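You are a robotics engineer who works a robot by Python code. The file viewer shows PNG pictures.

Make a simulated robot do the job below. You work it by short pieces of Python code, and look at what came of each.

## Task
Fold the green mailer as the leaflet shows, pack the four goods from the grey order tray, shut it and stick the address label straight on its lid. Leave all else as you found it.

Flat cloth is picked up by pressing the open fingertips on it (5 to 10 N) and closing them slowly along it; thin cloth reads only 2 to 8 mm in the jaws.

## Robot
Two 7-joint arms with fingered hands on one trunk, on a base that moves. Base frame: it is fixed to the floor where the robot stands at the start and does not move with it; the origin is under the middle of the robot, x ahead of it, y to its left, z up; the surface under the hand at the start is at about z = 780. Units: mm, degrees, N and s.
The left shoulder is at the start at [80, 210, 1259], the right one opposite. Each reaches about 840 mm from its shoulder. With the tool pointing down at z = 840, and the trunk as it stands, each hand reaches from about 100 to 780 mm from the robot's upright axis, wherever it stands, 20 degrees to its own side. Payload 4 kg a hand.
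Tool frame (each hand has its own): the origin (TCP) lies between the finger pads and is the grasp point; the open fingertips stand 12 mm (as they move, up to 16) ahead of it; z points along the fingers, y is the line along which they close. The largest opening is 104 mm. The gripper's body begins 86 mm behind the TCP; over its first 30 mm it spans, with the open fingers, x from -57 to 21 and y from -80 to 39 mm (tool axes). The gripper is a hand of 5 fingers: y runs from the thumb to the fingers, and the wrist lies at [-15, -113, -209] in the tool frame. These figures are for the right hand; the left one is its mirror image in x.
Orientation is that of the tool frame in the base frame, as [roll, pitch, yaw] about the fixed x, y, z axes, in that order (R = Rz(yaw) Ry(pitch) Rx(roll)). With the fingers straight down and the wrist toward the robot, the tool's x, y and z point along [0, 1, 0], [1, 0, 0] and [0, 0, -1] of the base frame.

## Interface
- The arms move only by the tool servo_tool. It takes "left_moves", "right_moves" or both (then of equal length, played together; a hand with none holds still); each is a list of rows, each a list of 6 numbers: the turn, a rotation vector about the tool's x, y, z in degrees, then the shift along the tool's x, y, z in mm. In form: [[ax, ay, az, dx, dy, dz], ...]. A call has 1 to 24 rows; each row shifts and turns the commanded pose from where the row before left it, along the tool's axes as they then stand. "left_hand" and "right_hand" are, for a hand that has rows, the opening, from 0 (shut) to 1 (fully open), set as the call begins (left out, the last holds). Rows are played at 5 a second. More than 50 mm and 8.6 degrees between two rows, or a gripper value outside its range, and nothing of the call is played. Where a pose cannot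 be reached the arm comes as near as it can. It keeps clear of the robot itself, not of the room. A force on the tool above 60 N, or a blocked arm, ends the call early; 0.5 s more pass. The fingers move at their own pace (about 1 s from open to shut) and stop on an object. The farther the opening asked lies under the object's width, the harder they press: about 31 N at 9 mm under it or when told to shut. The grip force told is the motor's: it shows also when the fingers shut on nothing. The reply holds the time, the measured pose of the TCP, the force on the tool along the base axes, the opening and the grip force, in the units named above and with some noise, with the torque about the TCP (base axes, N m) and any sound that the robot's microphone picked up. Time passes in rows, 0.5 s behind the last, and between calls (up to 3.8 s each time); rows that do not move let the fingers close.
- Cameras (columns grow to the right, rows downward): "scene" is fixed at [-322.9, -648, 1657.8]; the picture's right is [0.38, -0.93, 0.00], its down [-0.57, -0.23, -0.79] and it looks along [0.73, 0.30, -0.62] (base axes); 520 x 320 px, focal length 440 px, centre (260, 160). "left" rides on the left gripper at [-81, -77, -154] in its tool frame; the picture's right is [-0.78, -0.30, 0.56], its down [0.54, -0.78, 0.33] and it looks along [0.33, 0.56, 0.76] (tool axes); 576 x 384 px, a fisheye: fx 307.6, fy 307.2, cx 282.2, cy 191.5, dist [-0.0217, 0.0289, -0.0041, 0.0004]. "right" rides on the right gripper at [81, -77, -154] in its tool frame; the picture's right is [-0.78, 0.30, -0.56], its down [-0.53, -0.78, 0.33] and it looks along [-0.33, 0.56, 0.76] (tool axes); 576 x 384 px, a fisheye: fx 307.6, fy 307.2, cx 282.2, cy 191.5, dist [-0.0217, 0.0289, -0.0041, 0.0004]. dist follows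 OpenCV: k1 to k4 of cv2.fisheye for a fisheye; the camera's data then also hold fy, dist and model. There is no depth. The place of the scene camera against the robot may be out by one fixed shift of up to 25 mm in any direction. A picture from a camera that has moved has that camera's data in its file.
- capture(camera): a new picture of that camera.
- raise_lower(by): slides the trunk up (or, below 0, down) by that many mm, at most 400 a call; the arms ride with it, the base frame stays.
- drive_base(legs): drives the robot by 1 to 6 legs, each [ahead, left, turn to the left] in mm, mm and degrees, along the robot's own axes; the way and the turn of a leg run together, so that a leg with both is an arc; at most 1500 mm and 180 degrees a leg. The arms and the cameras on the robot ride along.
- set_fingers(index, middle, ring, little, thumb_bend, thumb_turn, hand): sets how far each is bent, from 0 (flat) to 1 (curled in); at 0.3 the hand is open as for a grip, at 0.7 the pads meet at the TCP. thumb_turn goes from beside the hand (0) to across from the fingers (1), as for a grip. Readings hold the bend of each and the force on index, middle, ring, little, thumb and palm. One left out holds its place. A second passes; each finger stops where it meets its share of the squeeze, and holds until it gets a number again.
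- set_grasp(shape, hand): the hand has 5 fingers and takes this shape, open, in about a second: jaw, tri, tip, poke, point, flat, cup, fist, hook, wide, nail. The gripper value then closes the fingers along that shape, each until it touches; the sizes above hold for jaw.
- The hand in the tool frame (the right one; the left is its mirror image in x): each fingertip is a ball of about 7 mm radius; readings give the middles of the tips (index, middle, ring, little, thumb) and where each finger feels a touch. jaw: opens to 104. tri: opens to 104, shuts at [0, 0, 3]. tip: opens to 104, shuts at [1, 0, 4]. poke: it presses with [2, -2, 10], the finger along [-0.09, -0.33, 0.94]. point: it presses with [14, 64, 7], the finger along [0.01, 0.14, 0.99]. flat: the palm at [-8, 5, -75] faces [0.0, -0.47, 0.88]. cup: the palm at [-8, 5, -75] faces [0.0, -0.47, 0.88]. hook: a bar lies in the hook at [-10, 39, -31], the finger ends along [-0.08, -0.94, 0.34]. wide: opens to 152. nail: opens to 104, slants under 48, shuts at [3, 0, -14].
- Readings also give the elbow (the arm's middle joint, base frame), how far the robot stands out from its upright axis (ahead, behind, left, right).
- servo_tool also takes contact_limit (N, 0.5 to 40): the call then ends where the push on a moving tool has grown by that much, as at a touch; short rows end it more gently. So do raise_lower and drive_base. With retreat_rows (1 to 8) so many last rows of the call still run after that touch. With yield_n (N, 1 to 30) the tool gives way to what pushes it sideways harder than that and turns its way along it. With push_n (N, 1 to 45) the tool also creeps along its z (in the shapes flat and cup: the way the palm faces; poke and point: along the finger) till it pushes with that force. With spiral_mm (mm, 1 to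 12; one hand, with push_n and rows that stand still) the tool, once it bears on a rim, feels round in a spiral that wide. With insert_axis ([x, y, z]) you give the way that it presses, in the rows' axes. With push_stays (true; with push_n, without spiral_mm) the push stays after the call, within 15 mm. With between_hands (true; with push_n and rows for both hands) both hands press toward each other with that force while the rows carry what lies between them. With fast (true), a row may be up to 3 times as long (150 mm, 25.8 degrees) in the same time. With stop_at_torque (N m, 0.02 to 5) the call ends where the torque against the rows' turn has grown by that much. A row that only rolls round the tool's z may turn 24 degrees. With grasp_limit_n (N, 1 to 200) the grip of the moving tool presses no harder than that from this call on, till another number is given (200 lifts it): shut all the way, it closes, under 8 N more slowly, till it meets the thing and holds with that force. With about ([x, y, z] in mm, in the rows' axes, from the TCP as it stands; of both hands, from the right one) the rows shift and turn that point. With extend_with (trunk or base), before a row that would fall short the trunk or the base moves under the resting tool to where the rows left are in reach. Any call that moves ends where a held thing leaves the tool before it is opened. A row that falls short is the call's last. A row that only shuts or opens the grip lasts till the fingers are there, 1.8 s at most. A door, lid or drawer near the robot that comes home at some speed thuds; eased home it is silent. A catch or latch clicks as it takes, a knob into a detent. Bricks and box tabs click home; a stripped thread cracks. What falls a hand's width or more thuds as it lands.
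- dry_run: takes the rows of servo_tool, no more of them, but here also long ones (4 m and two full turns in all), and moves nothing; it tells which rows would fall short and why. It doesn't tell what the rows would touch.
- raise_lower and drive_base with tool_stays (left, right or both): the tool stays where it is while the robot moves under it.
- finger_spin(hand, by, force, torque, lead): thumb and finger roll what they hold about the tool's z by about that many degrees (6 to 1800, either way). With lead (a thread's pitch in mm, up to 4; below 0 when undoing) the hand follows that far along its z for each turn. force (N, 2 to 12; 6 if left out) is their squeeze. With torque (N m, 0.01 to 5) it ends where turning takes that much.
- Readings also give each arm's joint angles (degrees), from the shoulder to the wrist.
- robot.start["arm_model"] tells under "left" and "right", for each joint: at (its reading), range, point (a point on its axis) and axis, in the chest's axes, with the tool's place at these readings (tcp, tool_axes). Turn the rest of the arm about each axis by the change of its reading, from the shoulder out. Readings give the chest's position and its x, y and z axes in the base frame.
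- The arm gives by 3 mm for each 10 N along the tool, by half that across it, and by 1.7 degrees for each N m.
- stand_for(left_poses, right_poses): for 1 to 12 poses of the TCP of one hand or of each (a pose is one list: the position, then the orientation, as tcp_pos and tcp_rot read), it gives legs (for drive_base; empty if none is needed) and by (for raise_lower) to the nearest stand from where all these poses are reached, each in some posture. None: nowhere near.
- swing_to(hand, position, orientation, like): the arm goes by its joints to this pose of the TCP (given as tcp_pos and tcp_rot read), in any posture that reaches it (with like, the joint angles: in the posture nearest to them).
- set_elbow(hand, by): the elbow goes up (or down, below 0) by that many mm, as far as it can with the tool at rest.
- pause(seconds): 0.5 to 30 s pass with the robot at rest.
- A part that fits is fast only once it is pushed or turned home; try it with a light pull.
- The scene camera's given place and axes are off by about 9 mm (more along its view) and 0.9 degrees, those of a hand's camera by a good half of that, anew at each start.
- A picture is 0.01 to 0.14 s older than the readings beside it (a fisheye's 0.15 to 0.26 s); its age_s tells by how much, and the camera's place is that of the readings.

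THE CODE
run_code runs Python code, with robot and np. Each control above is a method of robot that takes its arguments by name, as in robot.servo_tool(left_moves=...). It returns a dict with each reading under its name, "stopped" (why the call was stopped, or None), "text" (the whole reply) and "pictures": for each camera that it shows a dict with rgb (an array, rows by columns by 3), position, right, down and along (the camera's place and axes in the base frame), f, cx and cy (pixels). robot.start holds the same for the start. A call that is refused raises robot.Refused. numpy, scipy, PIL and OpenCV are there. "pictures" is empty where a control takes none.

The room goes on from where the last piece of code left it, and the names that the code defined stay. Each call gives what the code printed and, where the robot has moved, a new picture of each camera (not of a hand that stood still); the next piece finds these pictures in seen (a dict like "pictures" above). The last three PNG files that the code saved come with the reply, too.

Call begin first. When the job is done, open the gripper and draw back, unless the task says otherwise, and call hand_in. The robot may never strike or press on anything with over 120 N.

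Request:
begin()

```text
The code runs in /workdir/runs/start0.
t: 0.0
left_tcp_pos: [582.6, 17.5, 1075.2]
left_tcp_rot: [-179.9, 0.0, 90.1]
left_wrist_force: [-0.7, -0.1, -0.6]
left_torque: [0.02, 0.03, -0.02]
left_gripper_width: 103.8
left_finger_force: 0.1
left_shape: jaw
left_bend: [0.3, 0.3, 0.3, 0.3, 0.3, 0.97]
left_finger forces: [0.1, 0.0, 0.0, 0.0, 0.0, 0.0]
left_fingertips: [[-5.7, 57.7, 3.0], [10.8, 58.8, 3.6], [27.8, 60.2, 0.2], [42.9, 56.9, -18.9], [0.4, -58.9, 2.6]]
left_joint angles: [-20.5, 52.8, -6.0, 81.9, -10.5, -100.4, 20.5]
left_elbow: [293.2, 130.4, 1062.5]
right_tcp_pos: [324.4, -322.1, 1011.6]
right_tcp_rot: [-179.9, 0.0, 89.9]
right_wrist_force: [-0.6, -0.5, 0.4]
right_torque: [0.02, -0.01, -0.02]
right_gripper_width: 103.9
right_finger_force: 0.1
right_shape: jaw
right_bend: [0.3, 0.3, 0.3, 0.3, 0.3, 0.97]
right_finger forces: [0.1, 0.0, 0.0, 0.0, 0.0, 0.0]
right_fingertips: [[6.2, 57.7, 3.7], [-11.3, 58.1, 4.4], [-28.2, 58.8, 0.7], [-43.1, 57.1, -18.4], [-0.2, -58.7, 1.5]]
right_joint angles: [50.5, 10.2, -6.3, 136.8, 28.8, -115.3, -24.1]
right_elbow: [102.3, -237.7, 961.6]
trunk travel left (down, up): [-634.0, 206.0]
robot x, y, heading: [2.5, 0.3, 0.1]
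stands out: [660.0, 270.0, 292.0, 385.0]
chest position: [3.0, -0.5, 1258.1]
chest axes: [[1.0, 0.0, -0.0022], [0.0, 1.0, 0.0008], [0.0022, -0.0008, 1.0]]
at 0 s; pictures: scene, right, left
```

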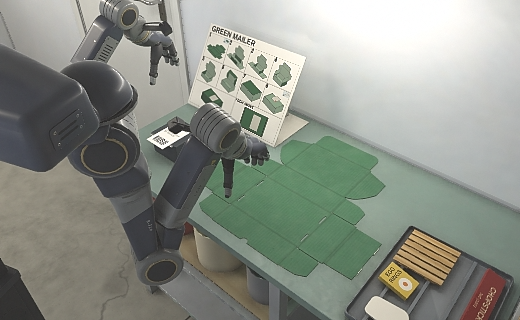

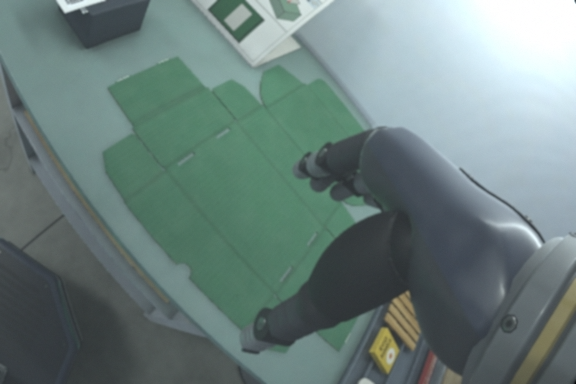

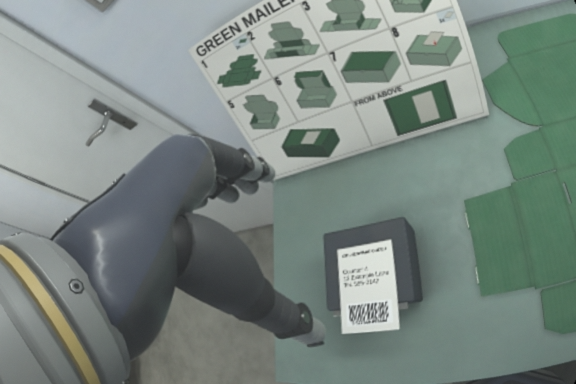

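```python
import cv2, os, json
from PIL import Image
print(robot.start.keys())
for k,v in robot.start['pictures'].items():
    print(k,{a:(b if a!='rgb' else b.shape) for a,b in v.items()})
print(robot.start['arm_model'])
def up(rgb,name,s=3,box=None):
    im=rgb if box is None else rgb[box[1]:box[3],box[0]:box[2]]
    im=cv2.resize(im,None,fx=s,fy=s,interpolation=cv2.INTER_CUBIC)
    Image.fromarray(im).save(name)
P=robot.start['pictures']
up(P['scene']['rgb'],'a.png',3)
up(P['left']['rgb'],'b.png',4,(170,0,510,200))
up(P['right']['rgb'],'c.png',2.5)
```

```text
dict_keys(['stopped', 'text', 't', 'left_tcp_pos', 'left_tcp_rot', 'left_wrist_force', 'left_torque', 'left_gripper_width', 'left_finger_force', 'left_shape', 'left_bend', 'left_finger forces', 'left_fingertips', 'left_joint angles', 'left_elbow', 'right_tcp_pos', 'right_tcp_rot', 'right_wrist_force', 'right_torque', 'right_gripper_width', 'right_finger_force', 'right_shape', 'right_bend', 'right_finger forces', 'right_fingertips', 'right_joint angles', 'right_elbow', 'trunk travel left (down, up)', 'robot x, y, heading', 'stands out', 'chest position', 'chest axes', 'pictures', 'arm_model'])
scene {'position': array([-322.9, -648. , 1657.8]), 'right': array([ 0.3779, -0.9259,  0.    ]), 'down': array([-0.5736, -0.2341, -0.785 ]), 'along': array([ 0.7268,  0.2966, -0.6195]), 'f': 439.6, 'cx': 260.0, 'cy': 160.0, 'age_s': 0.075, 'rgb': (320, 520, 3)}
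right {'position': array([ 247.2, -240. , 1167.4]), 'right': array([ 0.2981, -0.7761,  0.5557]), 'down': array([-0.7761, -0.5359, -0.3321]), 'along': array([ 0.5557, -0.3323, -0.7622]), 'f': 307.6, 'cx': 282.2, 'cy': 191.5, 'fy': 307.2, 'dist': array([-0.0217,  0.0289, -0.0041,  0.0004]), 'model': 'fisheye', 'age_s': 0.207, 'rgb': (384, 576, 3)}
left {'position': array([ 506. ,  -63.3, 1229.8]), 'right': array([-0.2962, -0.7753, -0.5578]), 'down': array([-0.777 ,  0.5353, -0.3313]), 'along': array([ 0.5554,  0.3352, -0.7609]), 'f': 307.6, 'cx': 282.2, 'cy': 191.5, 'fy': 307.2, 'dist': array([-0.0217,  0.0289, -0.0041,  0.0004]), 'model': 'fisheye', 'age_s': 0.232, 'rgb': (384, 576, 3)}
{'left': {'at': [-20.47, 52.81, -6.02, 81.92, -10.48, -100.4, 20.51], 'range': [[-107.0, 107.0], [-66.0, 124.0], [-147.0, 147.0], [2.0, 147.0], [-164.0, 164.0], [-115.0, 115.0], [-172.0, 172.0]], 'point': [[77.0, 211.1, 70.1], [77.2, 211.0, 0.1], [144.5, 185.9, -54.1], [291.0, 133.4, -196.6], [337.6, 105.1, -115.1], [465.1, 34.9, 27.9], [507.4, 34.8, -27.8]], 'axis': [[-0.0022, 0.0008, 1.0], [-0.3498, -0.9368, 0.0], [-0.7476, 0.2791, 0.6026], [-0.407, -0.9096, -0.0837], [-0.6247, 0.344, -0.701], [-0.279, -0.9368, -0.2111], [-0.6046, 0.0006, 0.7965]], 'slides': [False, False, False, False, False, False, False], 'tcp': [579.3, 19.7, -180.9], 'tool_axes': [[-0.0001, 1.0, -0.0008], [1.0, 0.0001, 0.0035], [0.0035, -0.0008, -1.0]]}, 'right': {'at': [50.49, 10.25, -6.29, 136.8, 28.83, -115.3, -24.1], 'range': [[-107.0, 107.0], [-66.0, 124.0], [-147.0, 147.0], [2.0, 147.0], [-164.0, 164.0], [-115.0, 115.0], [-172.0, 172.0]], 'point': [[77.0, -208.9, 70.4], [77.2, -209.0, 0.4], [87.6, -221.4, -88.1], [97.7, -236.7, -298.2], [124.1, -260.2, -206.8], [205.6, -335.3, -35.5], [247.9, -335.4, -91.3]], 'axis':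 [[0.0022, -0.0008, -1.0], [-0.7716, -0.6362, -0.0012], [0.1154, -0.1381, -0.9837], [-0.6984, -0.7155, 0.0185], [0.3994, -0.3682, 0.8396], [-0.3254, -0.9131, -0.2456], [0.6042, -0.001, -0.7968]], 'slides': [False, False, False, False, False, False, False], 'tcp': [319.7, -320.5, -244.4], 'tool_axes': [[0.0001, 1.0, -0.0012], [1.0, -0.0001, 0.003], [0.003, -0.0012, -1.0]]}}
at 0 s; pictures: a.png, b.png, c.png
```

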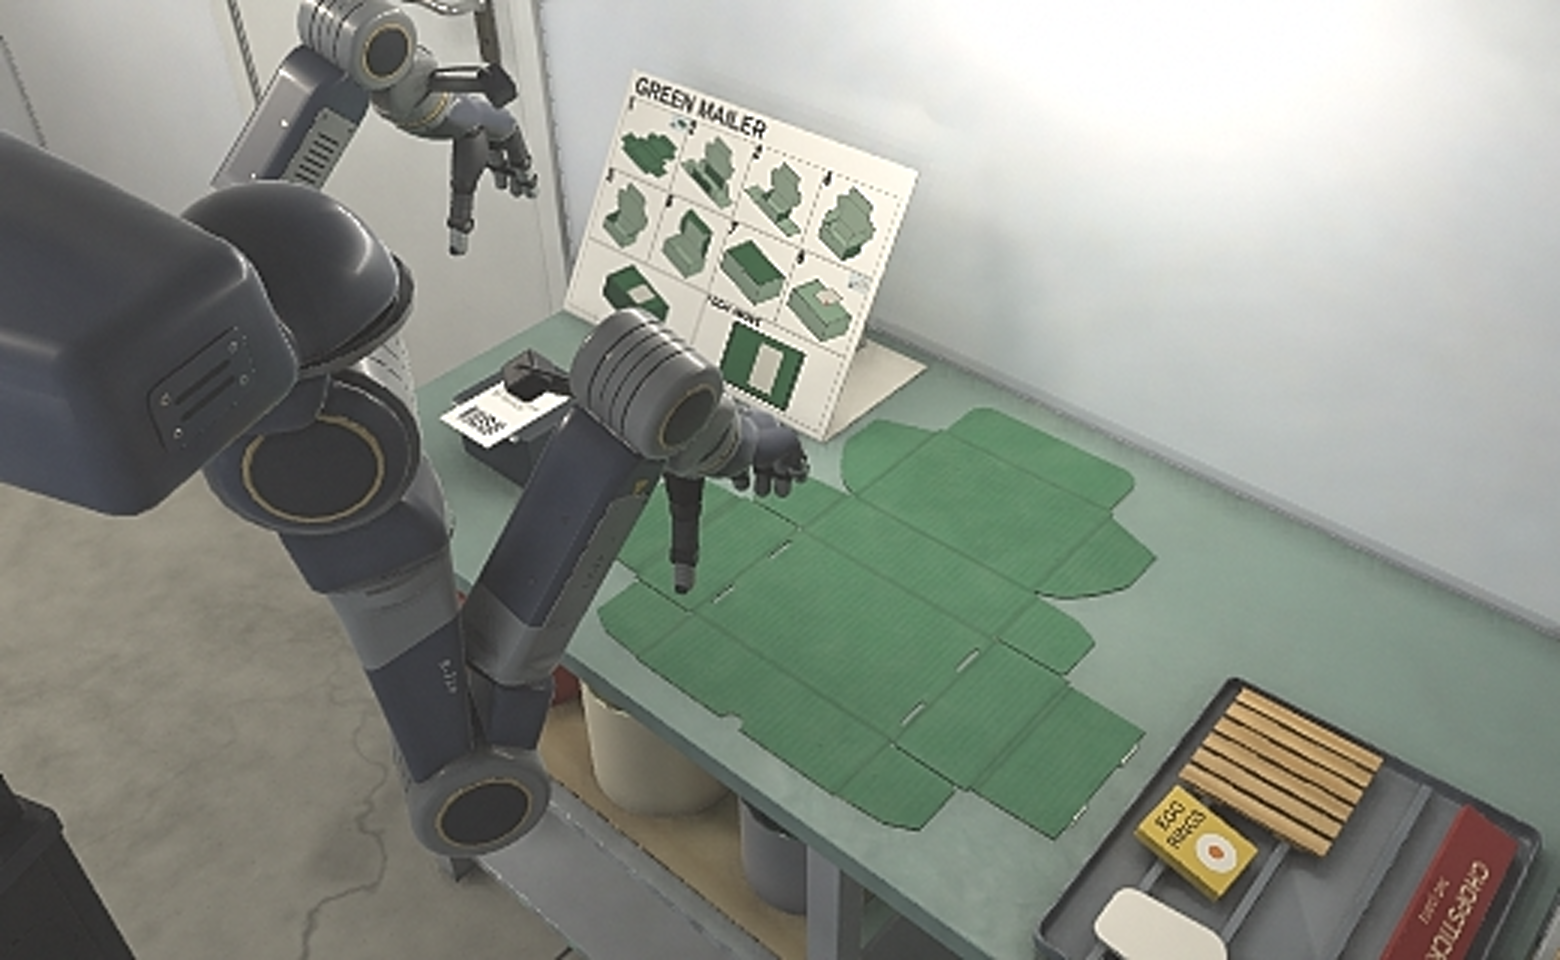

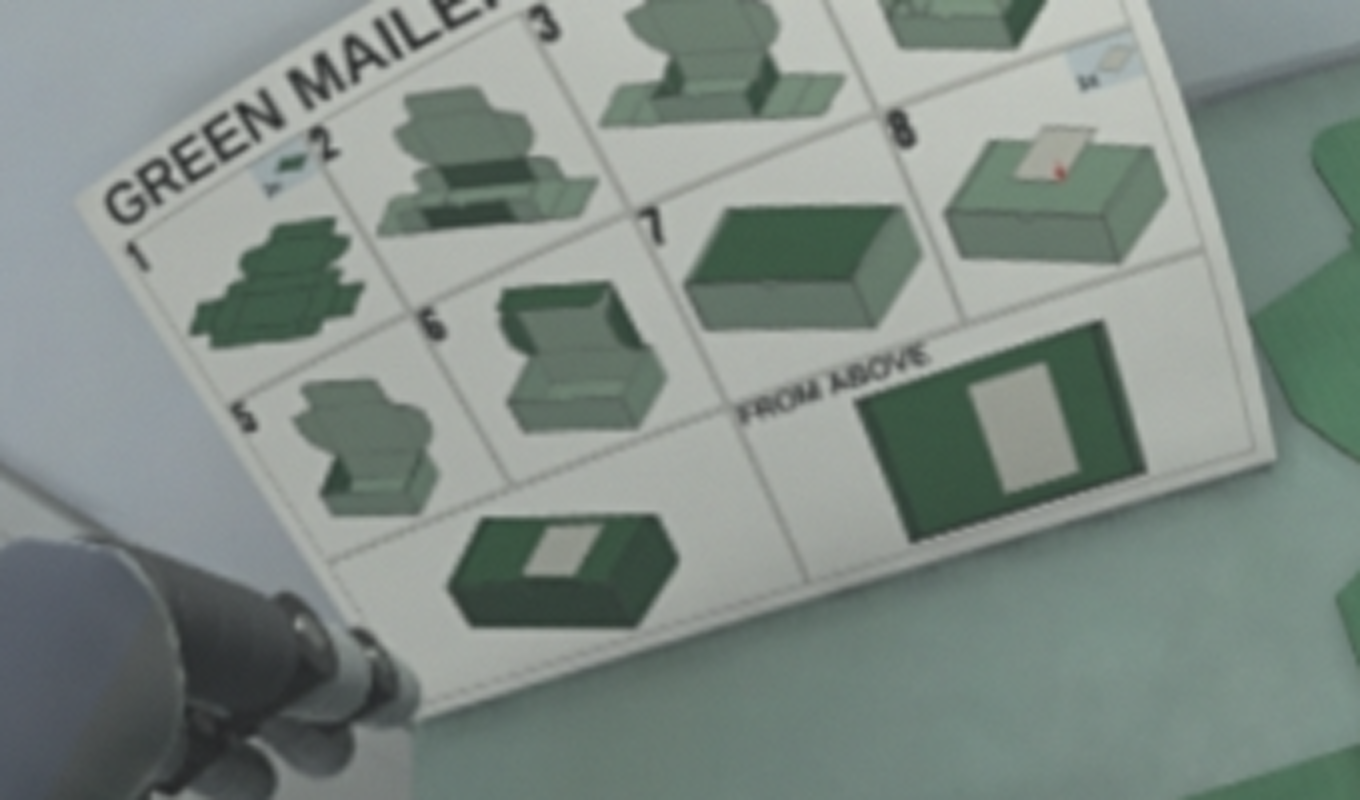

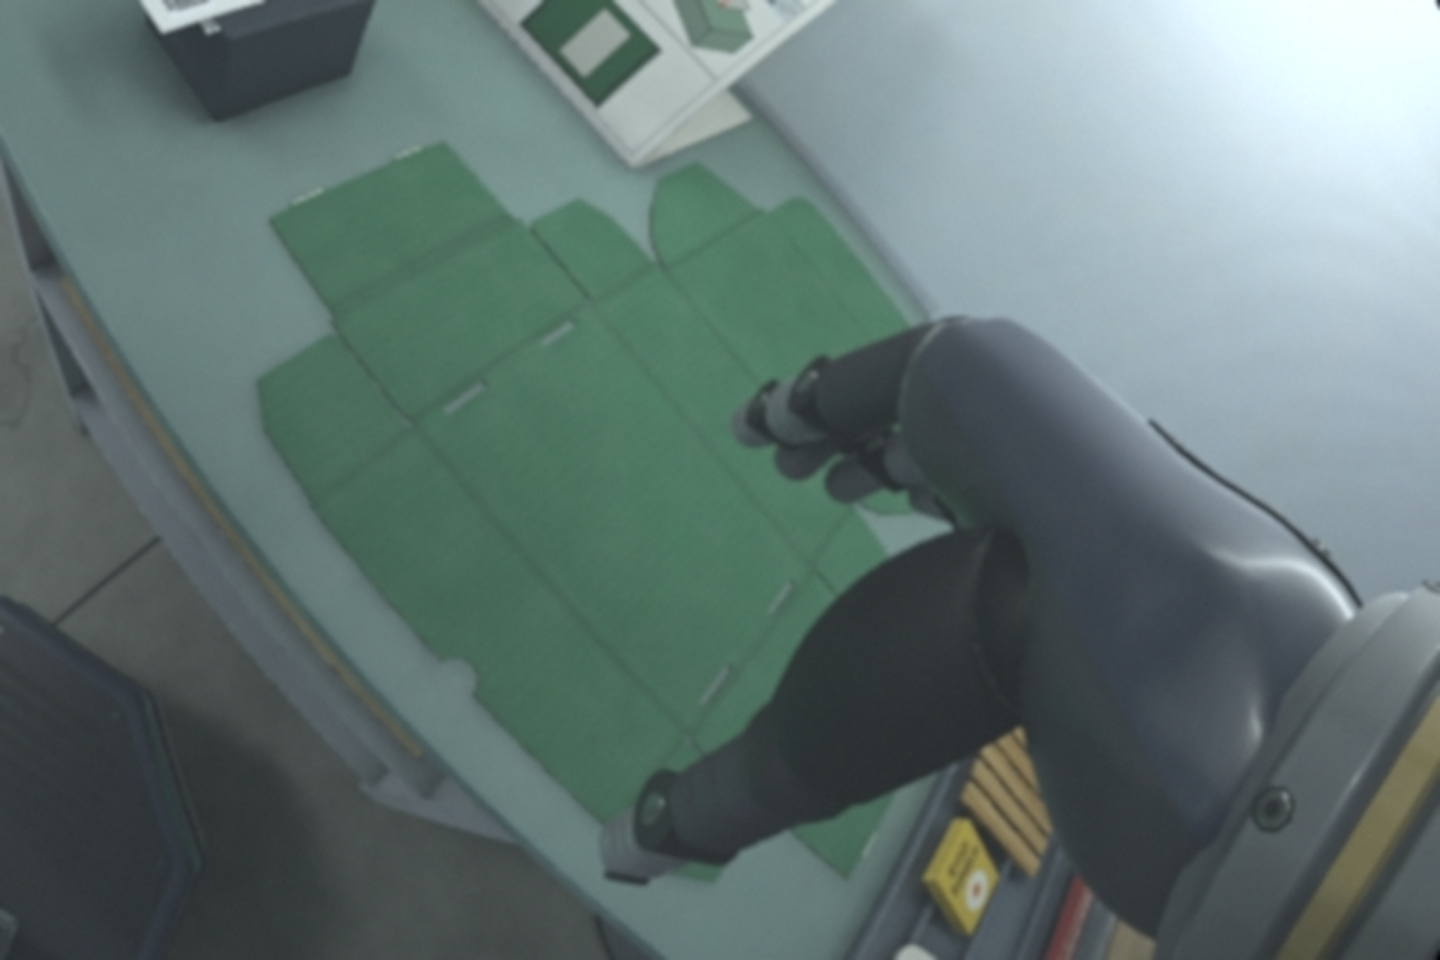

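```python
from scipy.spatial.transform import Rotation as Rot
from PIL import ImageDraw
np.set_printoptions(precision=1,suppress=True,linewidth=160)
def proj(c,X):
    X=np.asarray(X,float); d=X-c['position']
    x=d@c['right']; y=d@c['down']; z=d@c['along']
    if c.get('model')=='fisheye':
        r=np.hypot(x,y)+1e-9; th=np.arctan2(r,z); k=c['dist']
        td=th*(1+k[0]*th**2+k[1]*th**4+k[2]*th**6+k[3]*th**8)
        return np.stack([c['cx']+c['f']*td*x/r, c['cy']+c['fy']*td*y/r],-1)
    zz=np.where(z>1,z,1e-3)
    return np.stack([c['cx']+c['f']*x/zz, c['cy']+c['f']*y/zz],-1)
def ray(c,u,v):
    u=np.asarray(u,float);v=np.asarray(v,float)
    if c.get('model')=='fisheye':
        a=(u-c['cx'])/c['f']; b=(v-c['cy'])/c['fy']; td=np.hypot(a,b)+1e-12; th=td.copy(); k=c['dist']
        for _ in range(12):
            th=td/(1+k[0]*th**2+k[1]*th**4+k[2]*th**6+k[3]*th**8)
        x=np.sin(th)*a/td;y=np.sin(th)*b/td;z=np.cos(th)
    else:
        x=(u-c['cx'])/c['f'];y=(v-c['cy'])/c['f'];z=np.ones_like(x)
    d=x[...,None]*c['right']+y[...,None]*c['down']+z[...,None]*c['along']
    return d/np.linalg.norm(d,axis=-1,keepdims=True)
def onz(c,u,v,z):
    d=ray(c,u,v); t=(z-c['position'][2])/d[...,2]
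    return c['position']+d*np.asarray(t)[...,None]
def tri(obs):
    A=np.zeros((3,3));b=np.zeros(3)
    for c,u,v in obs:
        d=ray(c,u,v);M=np.eye(3)-np.outer(d,d);A+=M;b+=M@c['position']
    X=np.linalg.solve(A,b)
    return X,[np.round(proj(c,X)-[u,v],1) for c,u,v in obs]
def ortho(c,name,x0,x1,y0,y1,z,s=1.5,grid=50,gain=1.0):
    # picture: up=+x, left=+y
    xs=x1-np.arange(int((x1-x0)*s))/s; ys=y1-np.arange(int((y1-y0)*s))/s
    X,Y=np.meshgrid(xs,ys,indexing='ij')
    uv=proj(c,np.stack([X,Y,np.full_like(X,z)],-1)).astype(np.float32)
    im=cv2.remap(c['rgb'],uv[...,0],uv[...,1],cv2.INTER_CUBIC)
    im=np.clip(im*gain,0,255).astype(np.uint8)
    if name is None: return im
    I=Image.fromarray(im);D=ImageDraw.Draw(I,'RGBA')
    if grid:
        for x in range(int(np.ceil(x0/grid))*grid,int(x1)+1,grid):
            D.line([(0,(x1-x)*s),(I.width,(x1-x)*s)],fill=(255,255,0,60));D.text((2,(x1-x)*s),str(x),fill=(255,0,0))
        for y in range(int(np.ceil(y0/grid))*grid,int(y1)+1,grid):
            D.line([((y1-y)*s,0),((y1-y)*s,I.height)],fill=(255,255,0,60));D.text(((y1-y)*s+2,2),str(y),fill=(255,0,0))
    I.save(name)
ortho(P['scene'],'a.png',200,900,-1000,200,780,1.25)
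ortho(P['right'],'b.png',200,900,-1000,200,780,1.25)
ortho(P['left'],'c.png',200,900,-600,400,780,1.25)
```

```text
at 0 s; pictures: a.png, b.png, c.png
```

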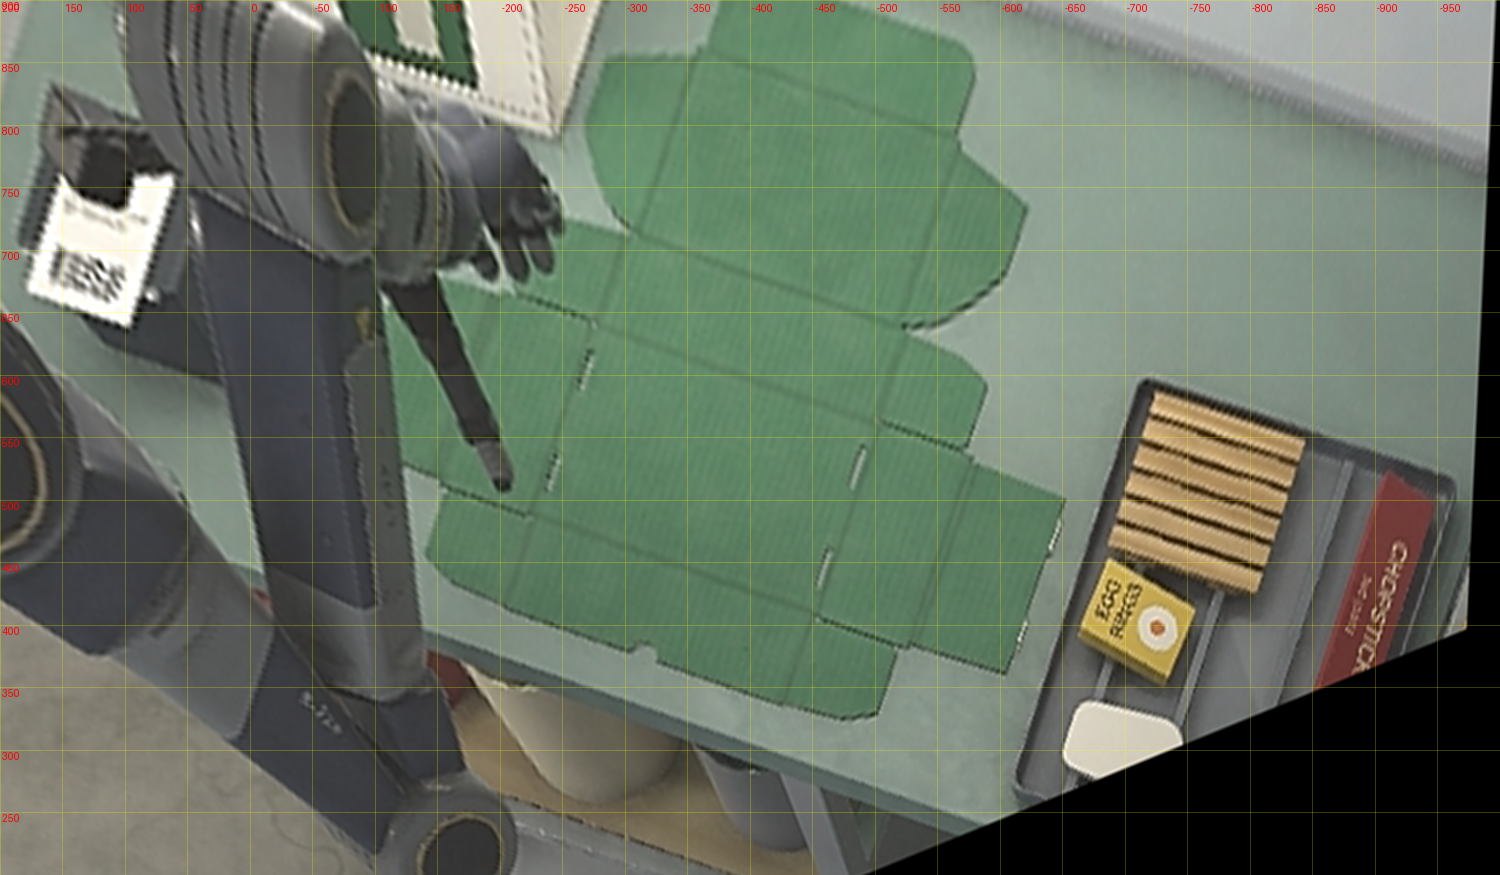

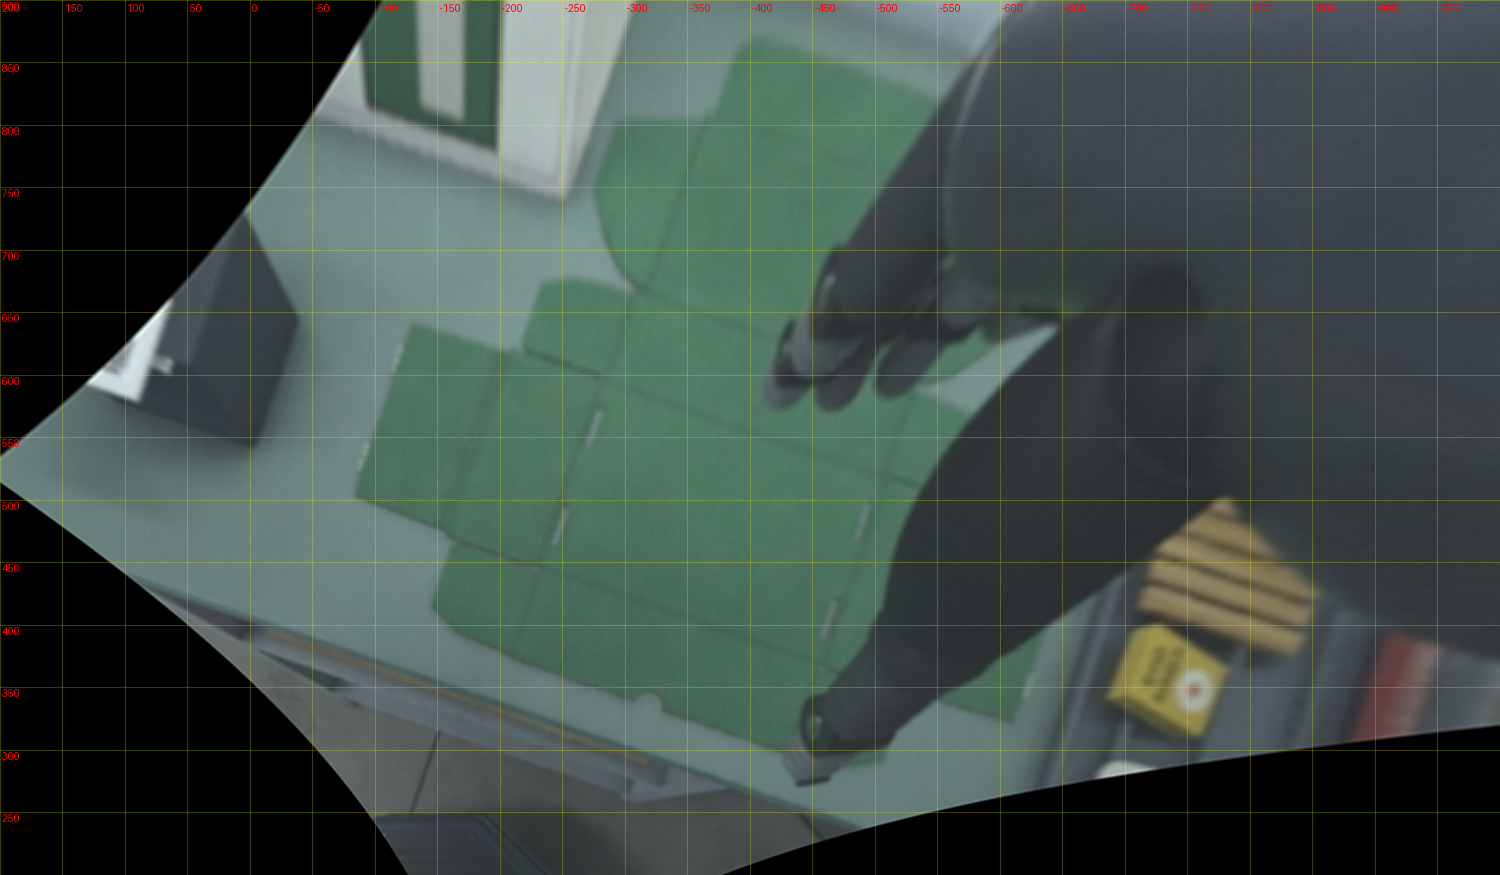

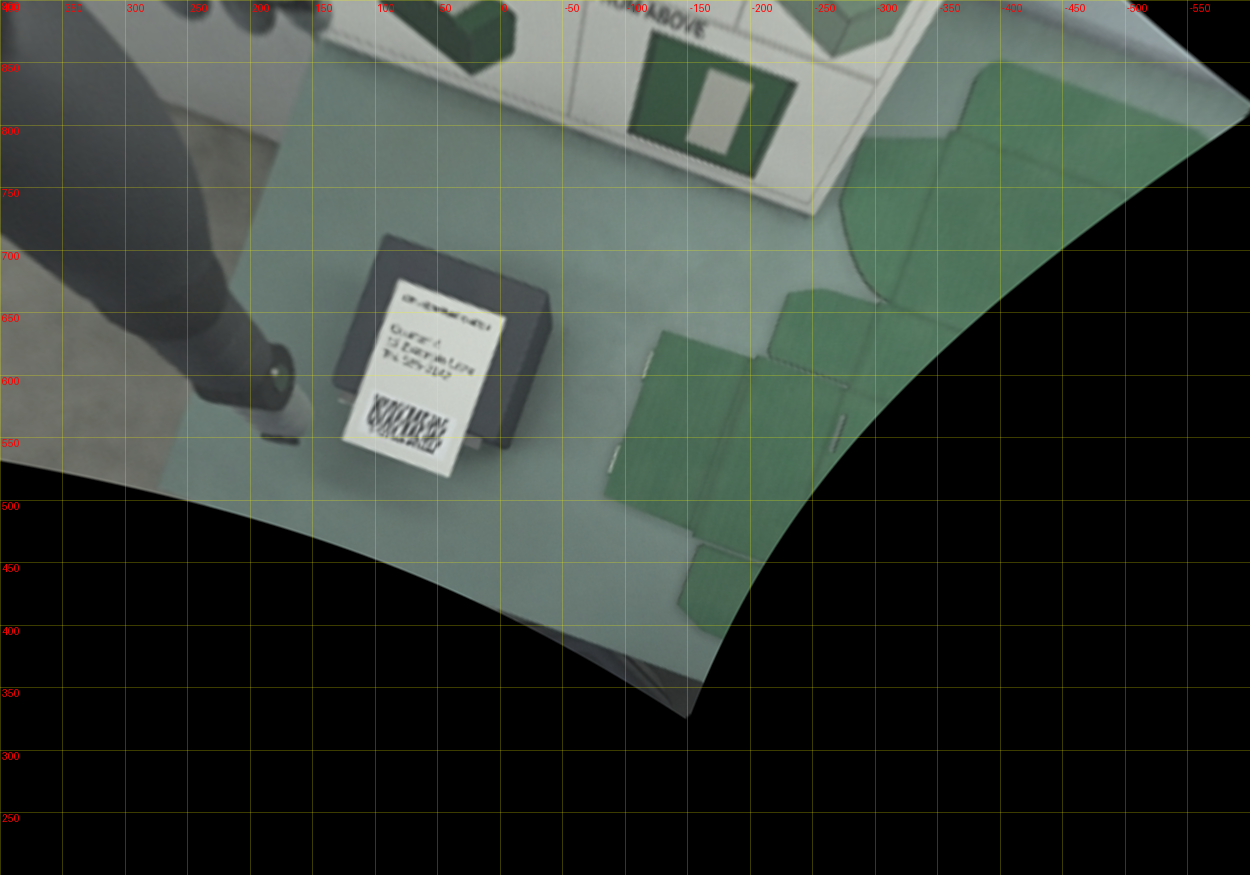

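```python
TH=np.radians(-19.3)
RW=Rot.from_euler('z',TH).as_matrix()   # W->base
def toW(p): return np.asarray(p,float)@RW
def toB(p): return RW@np.asarray(p,float)
D0=np.array([[0,1,0],[1,0,0],[0,0,-1.]]).T
def Rx(a):return Rot.from_euler('x',a,degrees=True).as_matrix()
def Ry(a):return Rot.from_euler('y',a,degrees=True).as_matrix()
def Rz(a):return Rot.from_euler('z',a,degrees=True).as_matrix()
S={'last':robot.start}
def meas(h,r=None):
    r=r or S['last']
    return toW(r[h+'_tcp_pos']), RW.T@Rot.from_euler('xyz',r[h+'_tcp_rot'],degrees=True).as_matrix()
CMD={h:meas(h) for h in('left','right')}
def camW(c):
    c=dict(c)
    for k in('position','right','down','along'): c[k]=toW(c[k])
    return c
CAMT={}
for h in('left','right'):
    p,R=meas(h);c=camW(P[h])
    CAMT[h]=(R.T@(c['position']-p), R.T@np.stack([c['right'],c['down'],c['along']],1))
    print(h,CAMT[h][0],np.round(CAMT[h][1].T*100))
def look(h,pos,target,upv=(0,0,1)):
    a=np.array(target,float)-pos;a/=np.linalg.norm(a)
    r=np.cross(a,upv);r/=np.linalg.norm(r);d=np.cross(a,r)
    R=np.stack([r,d,a],1)@CAMT[h][1].T
    R=Rot.from_matrix(R).as_matrix()
    return np.array(pos,float)-R@CAMT[h][0],R
def rows_between(a,b,n):
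    out=[];rv=Rot.from_matrix(a[1].T@b[1]).as_rotvec()
    return [(a[0]+(b[0]-a[0])*i/n, a[1]@Rot.from_rotvec(rv*i/n).as_matrix()) for i in range(1,n+1)]
def nrows(a,b,step,astep):
    return max(1,int(np.ceil(max(np.linalg.norm(b[0]-a[0])/step, np.degrees(Rot.from_matrix(a[1].T@b[1]).magnitude())/astep)-1e-6)))
def torows(start,poses):
    rows=[];p,R=start
    for q,Q in poses:
        rows.append([float(x) for x in np.r_[np.degrees(Rot.from_matrix(R.T@Q).as_rotvec()),R.T@(q-p)]]);p,R=q,Q
    return rows
def rpy(R): return [float(x) for x in Rot.from_matrix(RW@R).as_euler('xyz',degrees=True)]
def dry(h,*poses):
    r=robot.dry_run(**{h+'_moves':torows(CMD[h],poses)});print(r['text'])
pl=look('left',np.array([590,213,1060.]),(850,213,900));print(pl[0],pl[1].T*100)
print(CMD)
dry('left',pl)
```

```text
left [ -80.7  -77.  -154.5] [[-77. -30.  56.]
 [ 54. -78.  33.]
 [ 33.  56.  76.]]
right [  82.   -77.6 -155.7] [[-78.  30. -56.]
 [-54. -77.  33.]
 [-33.  56.  76.]]
[731.2 212.1 932.1] [[  0.3  77.5 -63.2]
 [ 88.1  29.7  36.8]
 [ 47.3 -55.8 -68.2]]
{'left': (array([ 544.1,  209.1, 1075.2]), array([[-0.3,  0.9, -0. ],
       [ 0.9,  0.3, -0. ],
       [ 0. , -0. , -1. ]])), 'right': (array([ 412.6, -196.8, 1011.6]), array([[-0.3,  0.9, -0. ],
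       [ 0.9,  0.3, -0. ],
       [-0. , -0. , -1. ]]))}
every row is in reach
left fingertips at the last pose, as now bent (base frame): [[814.0, -48.0, 957.0], [819.0, -36.0, 946.0], [824.0, -21.0, 938.0], [820.0, 3.0, 940.0], [706.0, -41.0, 910.0]]
at 0 s; pictures: scene
```

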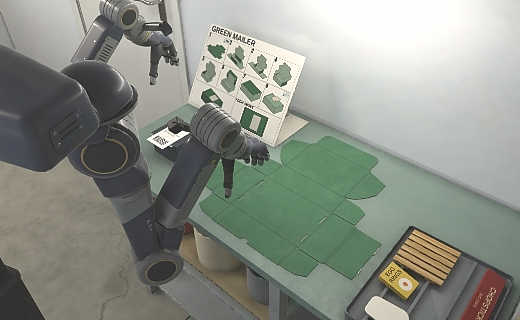

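```python
def upd(r):
    S['last']=r
    return r
def brief(r,hands):
    s=f"t={r['t']:.0f} stop={r['stopped']}"
    for h in hands:
        p,R=meas(h,r)
        s+=f"\n  {h}: p={p} err={p-CMD[h][0]} F={toW(r[h+'_wrist_force'])} w={r[h+'_gripper_width']} ff={r[h+'_finger forces']}"
    for l in r['text'].split('\n'):
        k=l.split(':')[0]
        if not(k.startswith('left_') or k.startswith('right_') or k in('t','trunk travel left (down, up)','robot x, y, heading','stands out','chest position','chest axes')): s+='\n  > '+l
    print(s)
def play(left=None,right=None,quiet=False,**kw):
    """left/right: lists of absolute W poses, one per row"""
    n=max(len(left or []),len(right or []));hands=[h for h,x in(('left',left),('right',right)) if x]
    L={'left':left,'right':right}
    for h in hands: L[h]=list(L[h])+[L[h][-1]]*(n-len(L[h]))
    nch=int(np.ceil(n/24));sz=int(np.ceil(n/nch))
    for i in range(0,n,sz):
        a={h+'_moves':torows(CMD[h],L[h][i:i+sz]) for h in hands}
        r=upd(robot.servo_tool(**a,**kw))
        for h in hands: CMD[h]=L[h][i:i+sz][-1]
        if r['stopped']:
            break
    if not quiet or r['stopped']: brief(r,hands)
    if r['stopped'] or 'push_n' in kw or 'yield_n' in kw:
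        for h in hands: CMD[h]=meas(h,r)
    return r
def path(h,wps,step=35,astep=7):
    cur=CMD[h];out=[]
    for w in wps:
        if not isinstance(w,tuple) or len(w)!=2: w=(w,None)
        w=(cur[0] if w[0] is None else np.array(w[0],float), cur[1] if w[1] is None else w[1])
        out+=rows_between(cur,w,nrows(cur,w,step,astep));cur=w
    return out
def go(h,*wps,step=35,astep=7,**kw):
    return play(**{h:path(h,wps,step,astep)},**kw)
def cap(h): 
    r=robot.capture(camera=h); return camW(r['pictures'][h])
def shape(h,s): return upd(robot.set_grasp(shape=s,hand=h))
shape('left','fist')
pl=look('left',np.array([610,190,1090.]),(830,260,870));print(pl[0])
r=go('left',pl)
c=cap('left');up(c['rgb'],'a.png',2.7)
```

```text
[716.5 222.9 935.5]
t=4 stop=None
  left: p=[716.7 224.1 937.8] err=[0.2 1.1 2.3] F=[0.7 0.5 0. ] w=0.0 ff=[0.1, 0.0, 0.0, 0.0, 0.0, 0.0]
  > left joints allow a turn about the tool's z of: [10.0, -60.0]
at 4 s; pictures: scene, left, a.png
```

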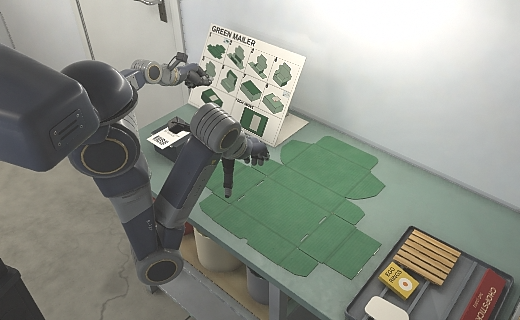

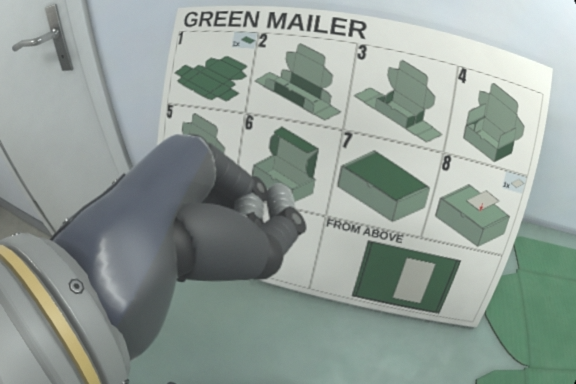

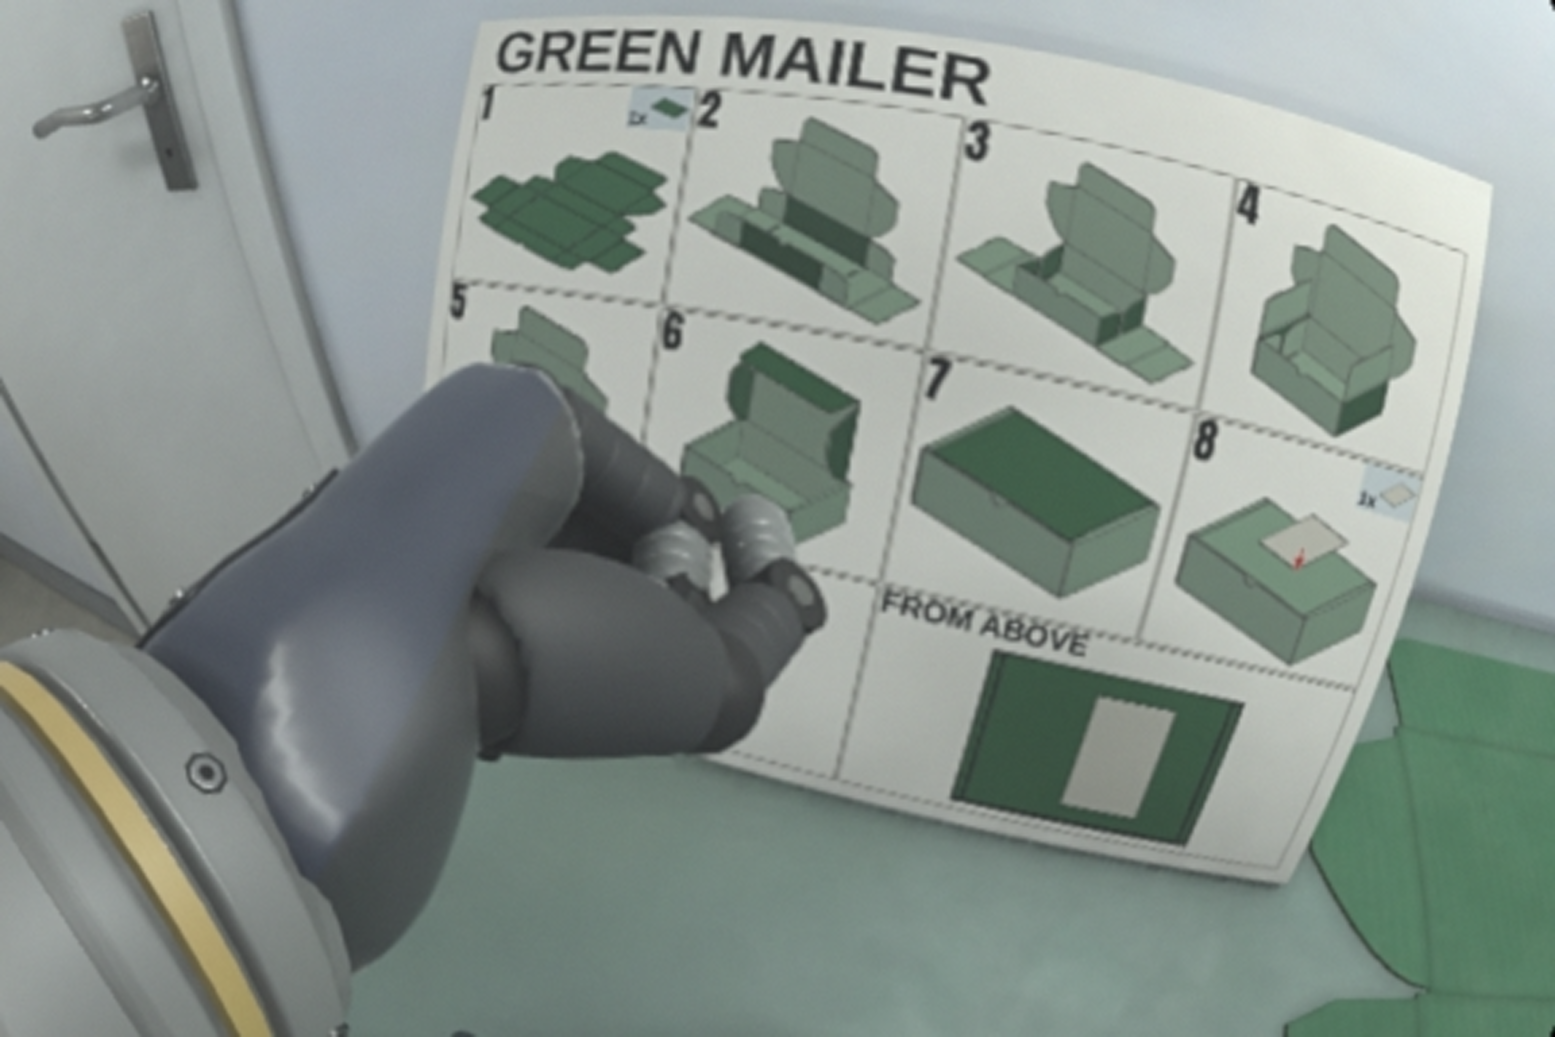

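```python
cL1=c
pl=look('left',np.array([600,330,1040.]),(800,400,820));print(pl[0])
r=go('left',pl)
cL2=cap('left');up(cL2['rgb'],'a.png',2.7)
```

```text
[699.2 363.8 880.9]
t=6 stop=None
  left: p=[700.1 366.2 883.3] err=[1.  2.4 2.4] F=[-0.9 -0.5  0.4] w=0.0 ff=[0.0, 0.0, 0.1, 0.1, 0.0, 0.1]
  > left joints allow a turn about the tool's z of: [0.0, 0.0]
at 6 s; pictures: scene, left, a.png
```

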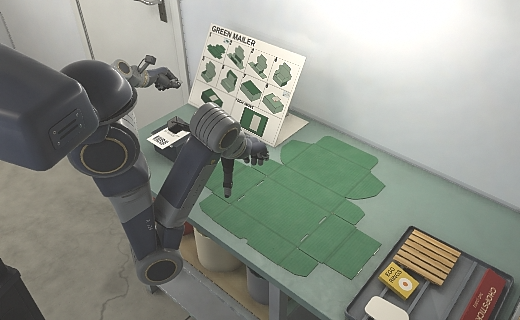

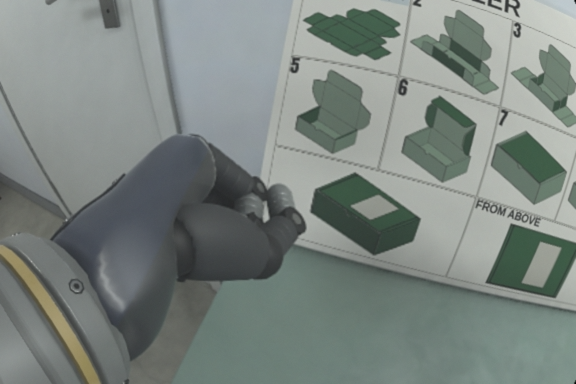

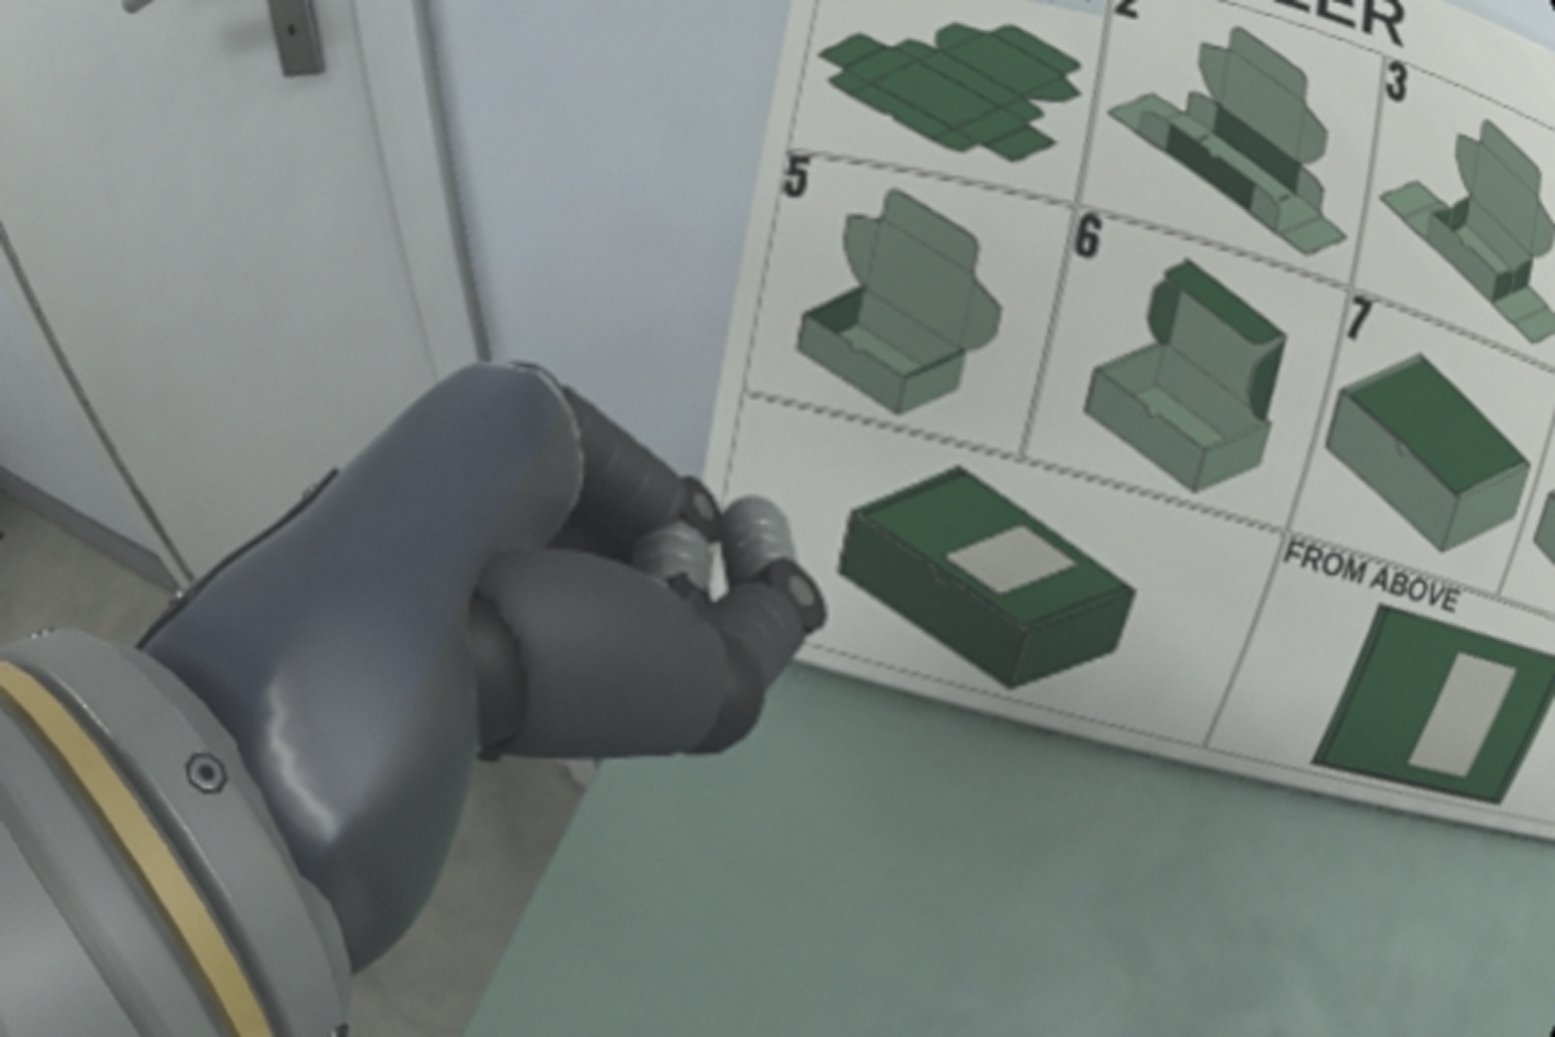

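```python
r=go('left',((560,260,1020),None),((430,200,1060),D0))
r=upd(robot.drive_base(legs=[[-46,-186,0],[0,0,-19.4]]))
print(r['text'])
for h in CMD: CMD[h]=meas(h)
print(CMD)
```

```text
t=9 stop=None
  left: p=[ 429.   200.7 1060.1] err=[-1.   0.7  0.1] F=[ 0.1 -0.4  0. ] w=0.0 ff=[0.0, 0.0, 0.1, 0.0, 0.0, 0.0]
  > left joints allow a turn about the tool's z of: [200.0, -170.0]
t: 11.8
left_tcp_pos: [414.3, -297.0, 1060.0]
left_tcp_rot: [180.0, -0.1, 51.2]
left_wrist_force: [-0.6, 0.0, -0.6]
left_torque: [0.01, -0.03, 0.04]
left_gripper_width: 0.0
left_finger_force: 0.1
left_shape: fist
left_bend: [1.0, 1.0, 1.0, 1.0, 0.86, 0.85]
left_finger forces: [0.0, 0.1, 0.0, 0.0, 0.0, 0.0]
left_fingertips: [[-6.1, -5.5, -57.8], [9.1, -6.7, -57.4], [25.2, -10.8, -63.0], [36.2, -9.7, -67.2], [-20.5, 18.2, -20.1]]
left_joint angles: [-11.8, 37.3, -11.2, 110.9, 4.7, -110.3, 6.9]
left_elbow: [245.8, -95.6, 1009.5]
right_tcp_pos: [150.1, -596.3, 1012.9]
right_tcp_rot: [-179.9, -0.2, 70.4]
right_wrist_force: [-0.7, -0.3, 0.1]
right_torque: [0.0, -0.01, -0.01]
right_gripper_width: 103.9
right_finger_force: 0.0
right_shape: jaw
right_bend: [0.3, 0.3, 0.3, 0.3, 0.3, 0.97]
right_finger forces: [0.1, 0.1, 0.1, 0.0, 0.1, 0.0]
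right_fingertips: [[6.2, 57.7, 3.7], [-11.3, 58.1, 4.4], [-28.2, 58.8, 0.7], [-43.1, 57.1, -18.4], [-0.2, -58.7, 1.5]]
right_joint angles: [50.5, 10.3, -6.3, 136.7, 28.8, -115.2, -24.1]
right_elbow: [-31.4, -440.3, 959.8]
trunk travel left (down, up): [-634.0, 206.0]
robot x, y, heading: [-43.2, -186.8, -19.1]
stands out: [519.0, 270.0, 285.0, 386.0]
chest position: [-44.7, -185.8, 1260.2]
chest axes: [[0.9421, -0.3355, -0.0018], [0.3355, 0.9421, 0.0015], [0.0012, -0.002, 1.0]]
{'left': (array([ 489.2, -143.4, 1060. ]), array([[ 0.3,  0.9,  0. ],
       [ 0.9, -0.3,  0. ],
       [ 0. ,  0. , -1. ]])), 'right': (array([ 338.8, -513.2, 1012.9]), array([[ 0.,  1., -0.],
       [ 1., -0.,  0.],
       [ 0., -0., -1.]]))}
at 12 s; pictures: scene, right, left
```

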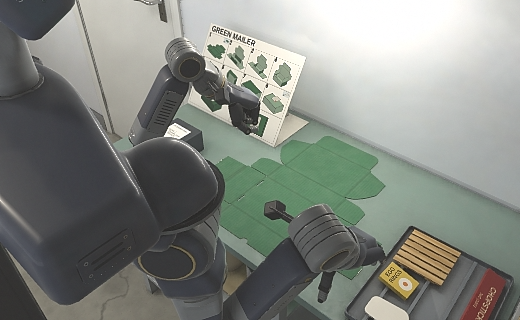

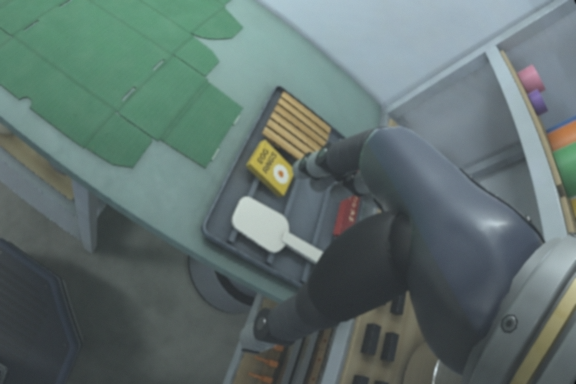

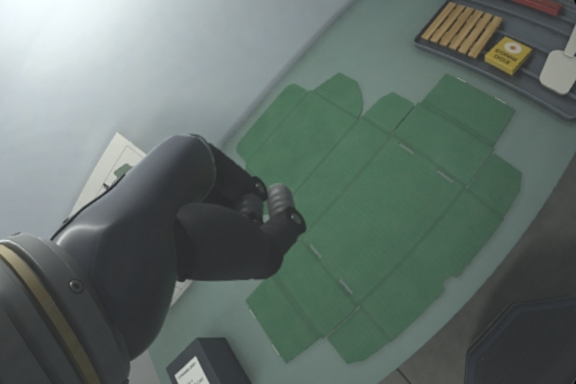

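```python
shape('right','fist')
V=[]
r=play(left=path('left',[((520,-60,1050),D0)]),right=path('right',[((480,-760,1030),D0)]))
a=cap('left');b=cap('right');V+= [('left',a,meas('left')),('right',b,meas('right'))]
ortho(a,'a.png',350,1000,-550,150,780,1.6)
ortho(b,'b.png',350,850,-950,-400,780,2)
up(b['rgb'],'c.png',2.5)
```

```text
t=16 stop=None
  left: p=[ 519.   -49.1 1051. ] err=[-1.  10.9  1. ] F=[ 0.3 -1.7  0.7] w=0.0 ff=[0.0, 0.1, 0.0, 0.0, 0.0, 0.1]
  right: p=[ 480.  -733.5 1029.6] err=[-0.  26.5 -0.4] F=[-15.8  52.1  -6.2] w=0.3 ff=[0.1, 0.1, 0.1, 29.0, 0.0, 22.9]
  > left joints allow a turn about the tool's z of: [210.0, -180.0]
  > right joints allow a turn about the tool's z of: [170.0, -70.0]
at 16 s; pictures: scene, right, left, a.png, b.png, c.png
```

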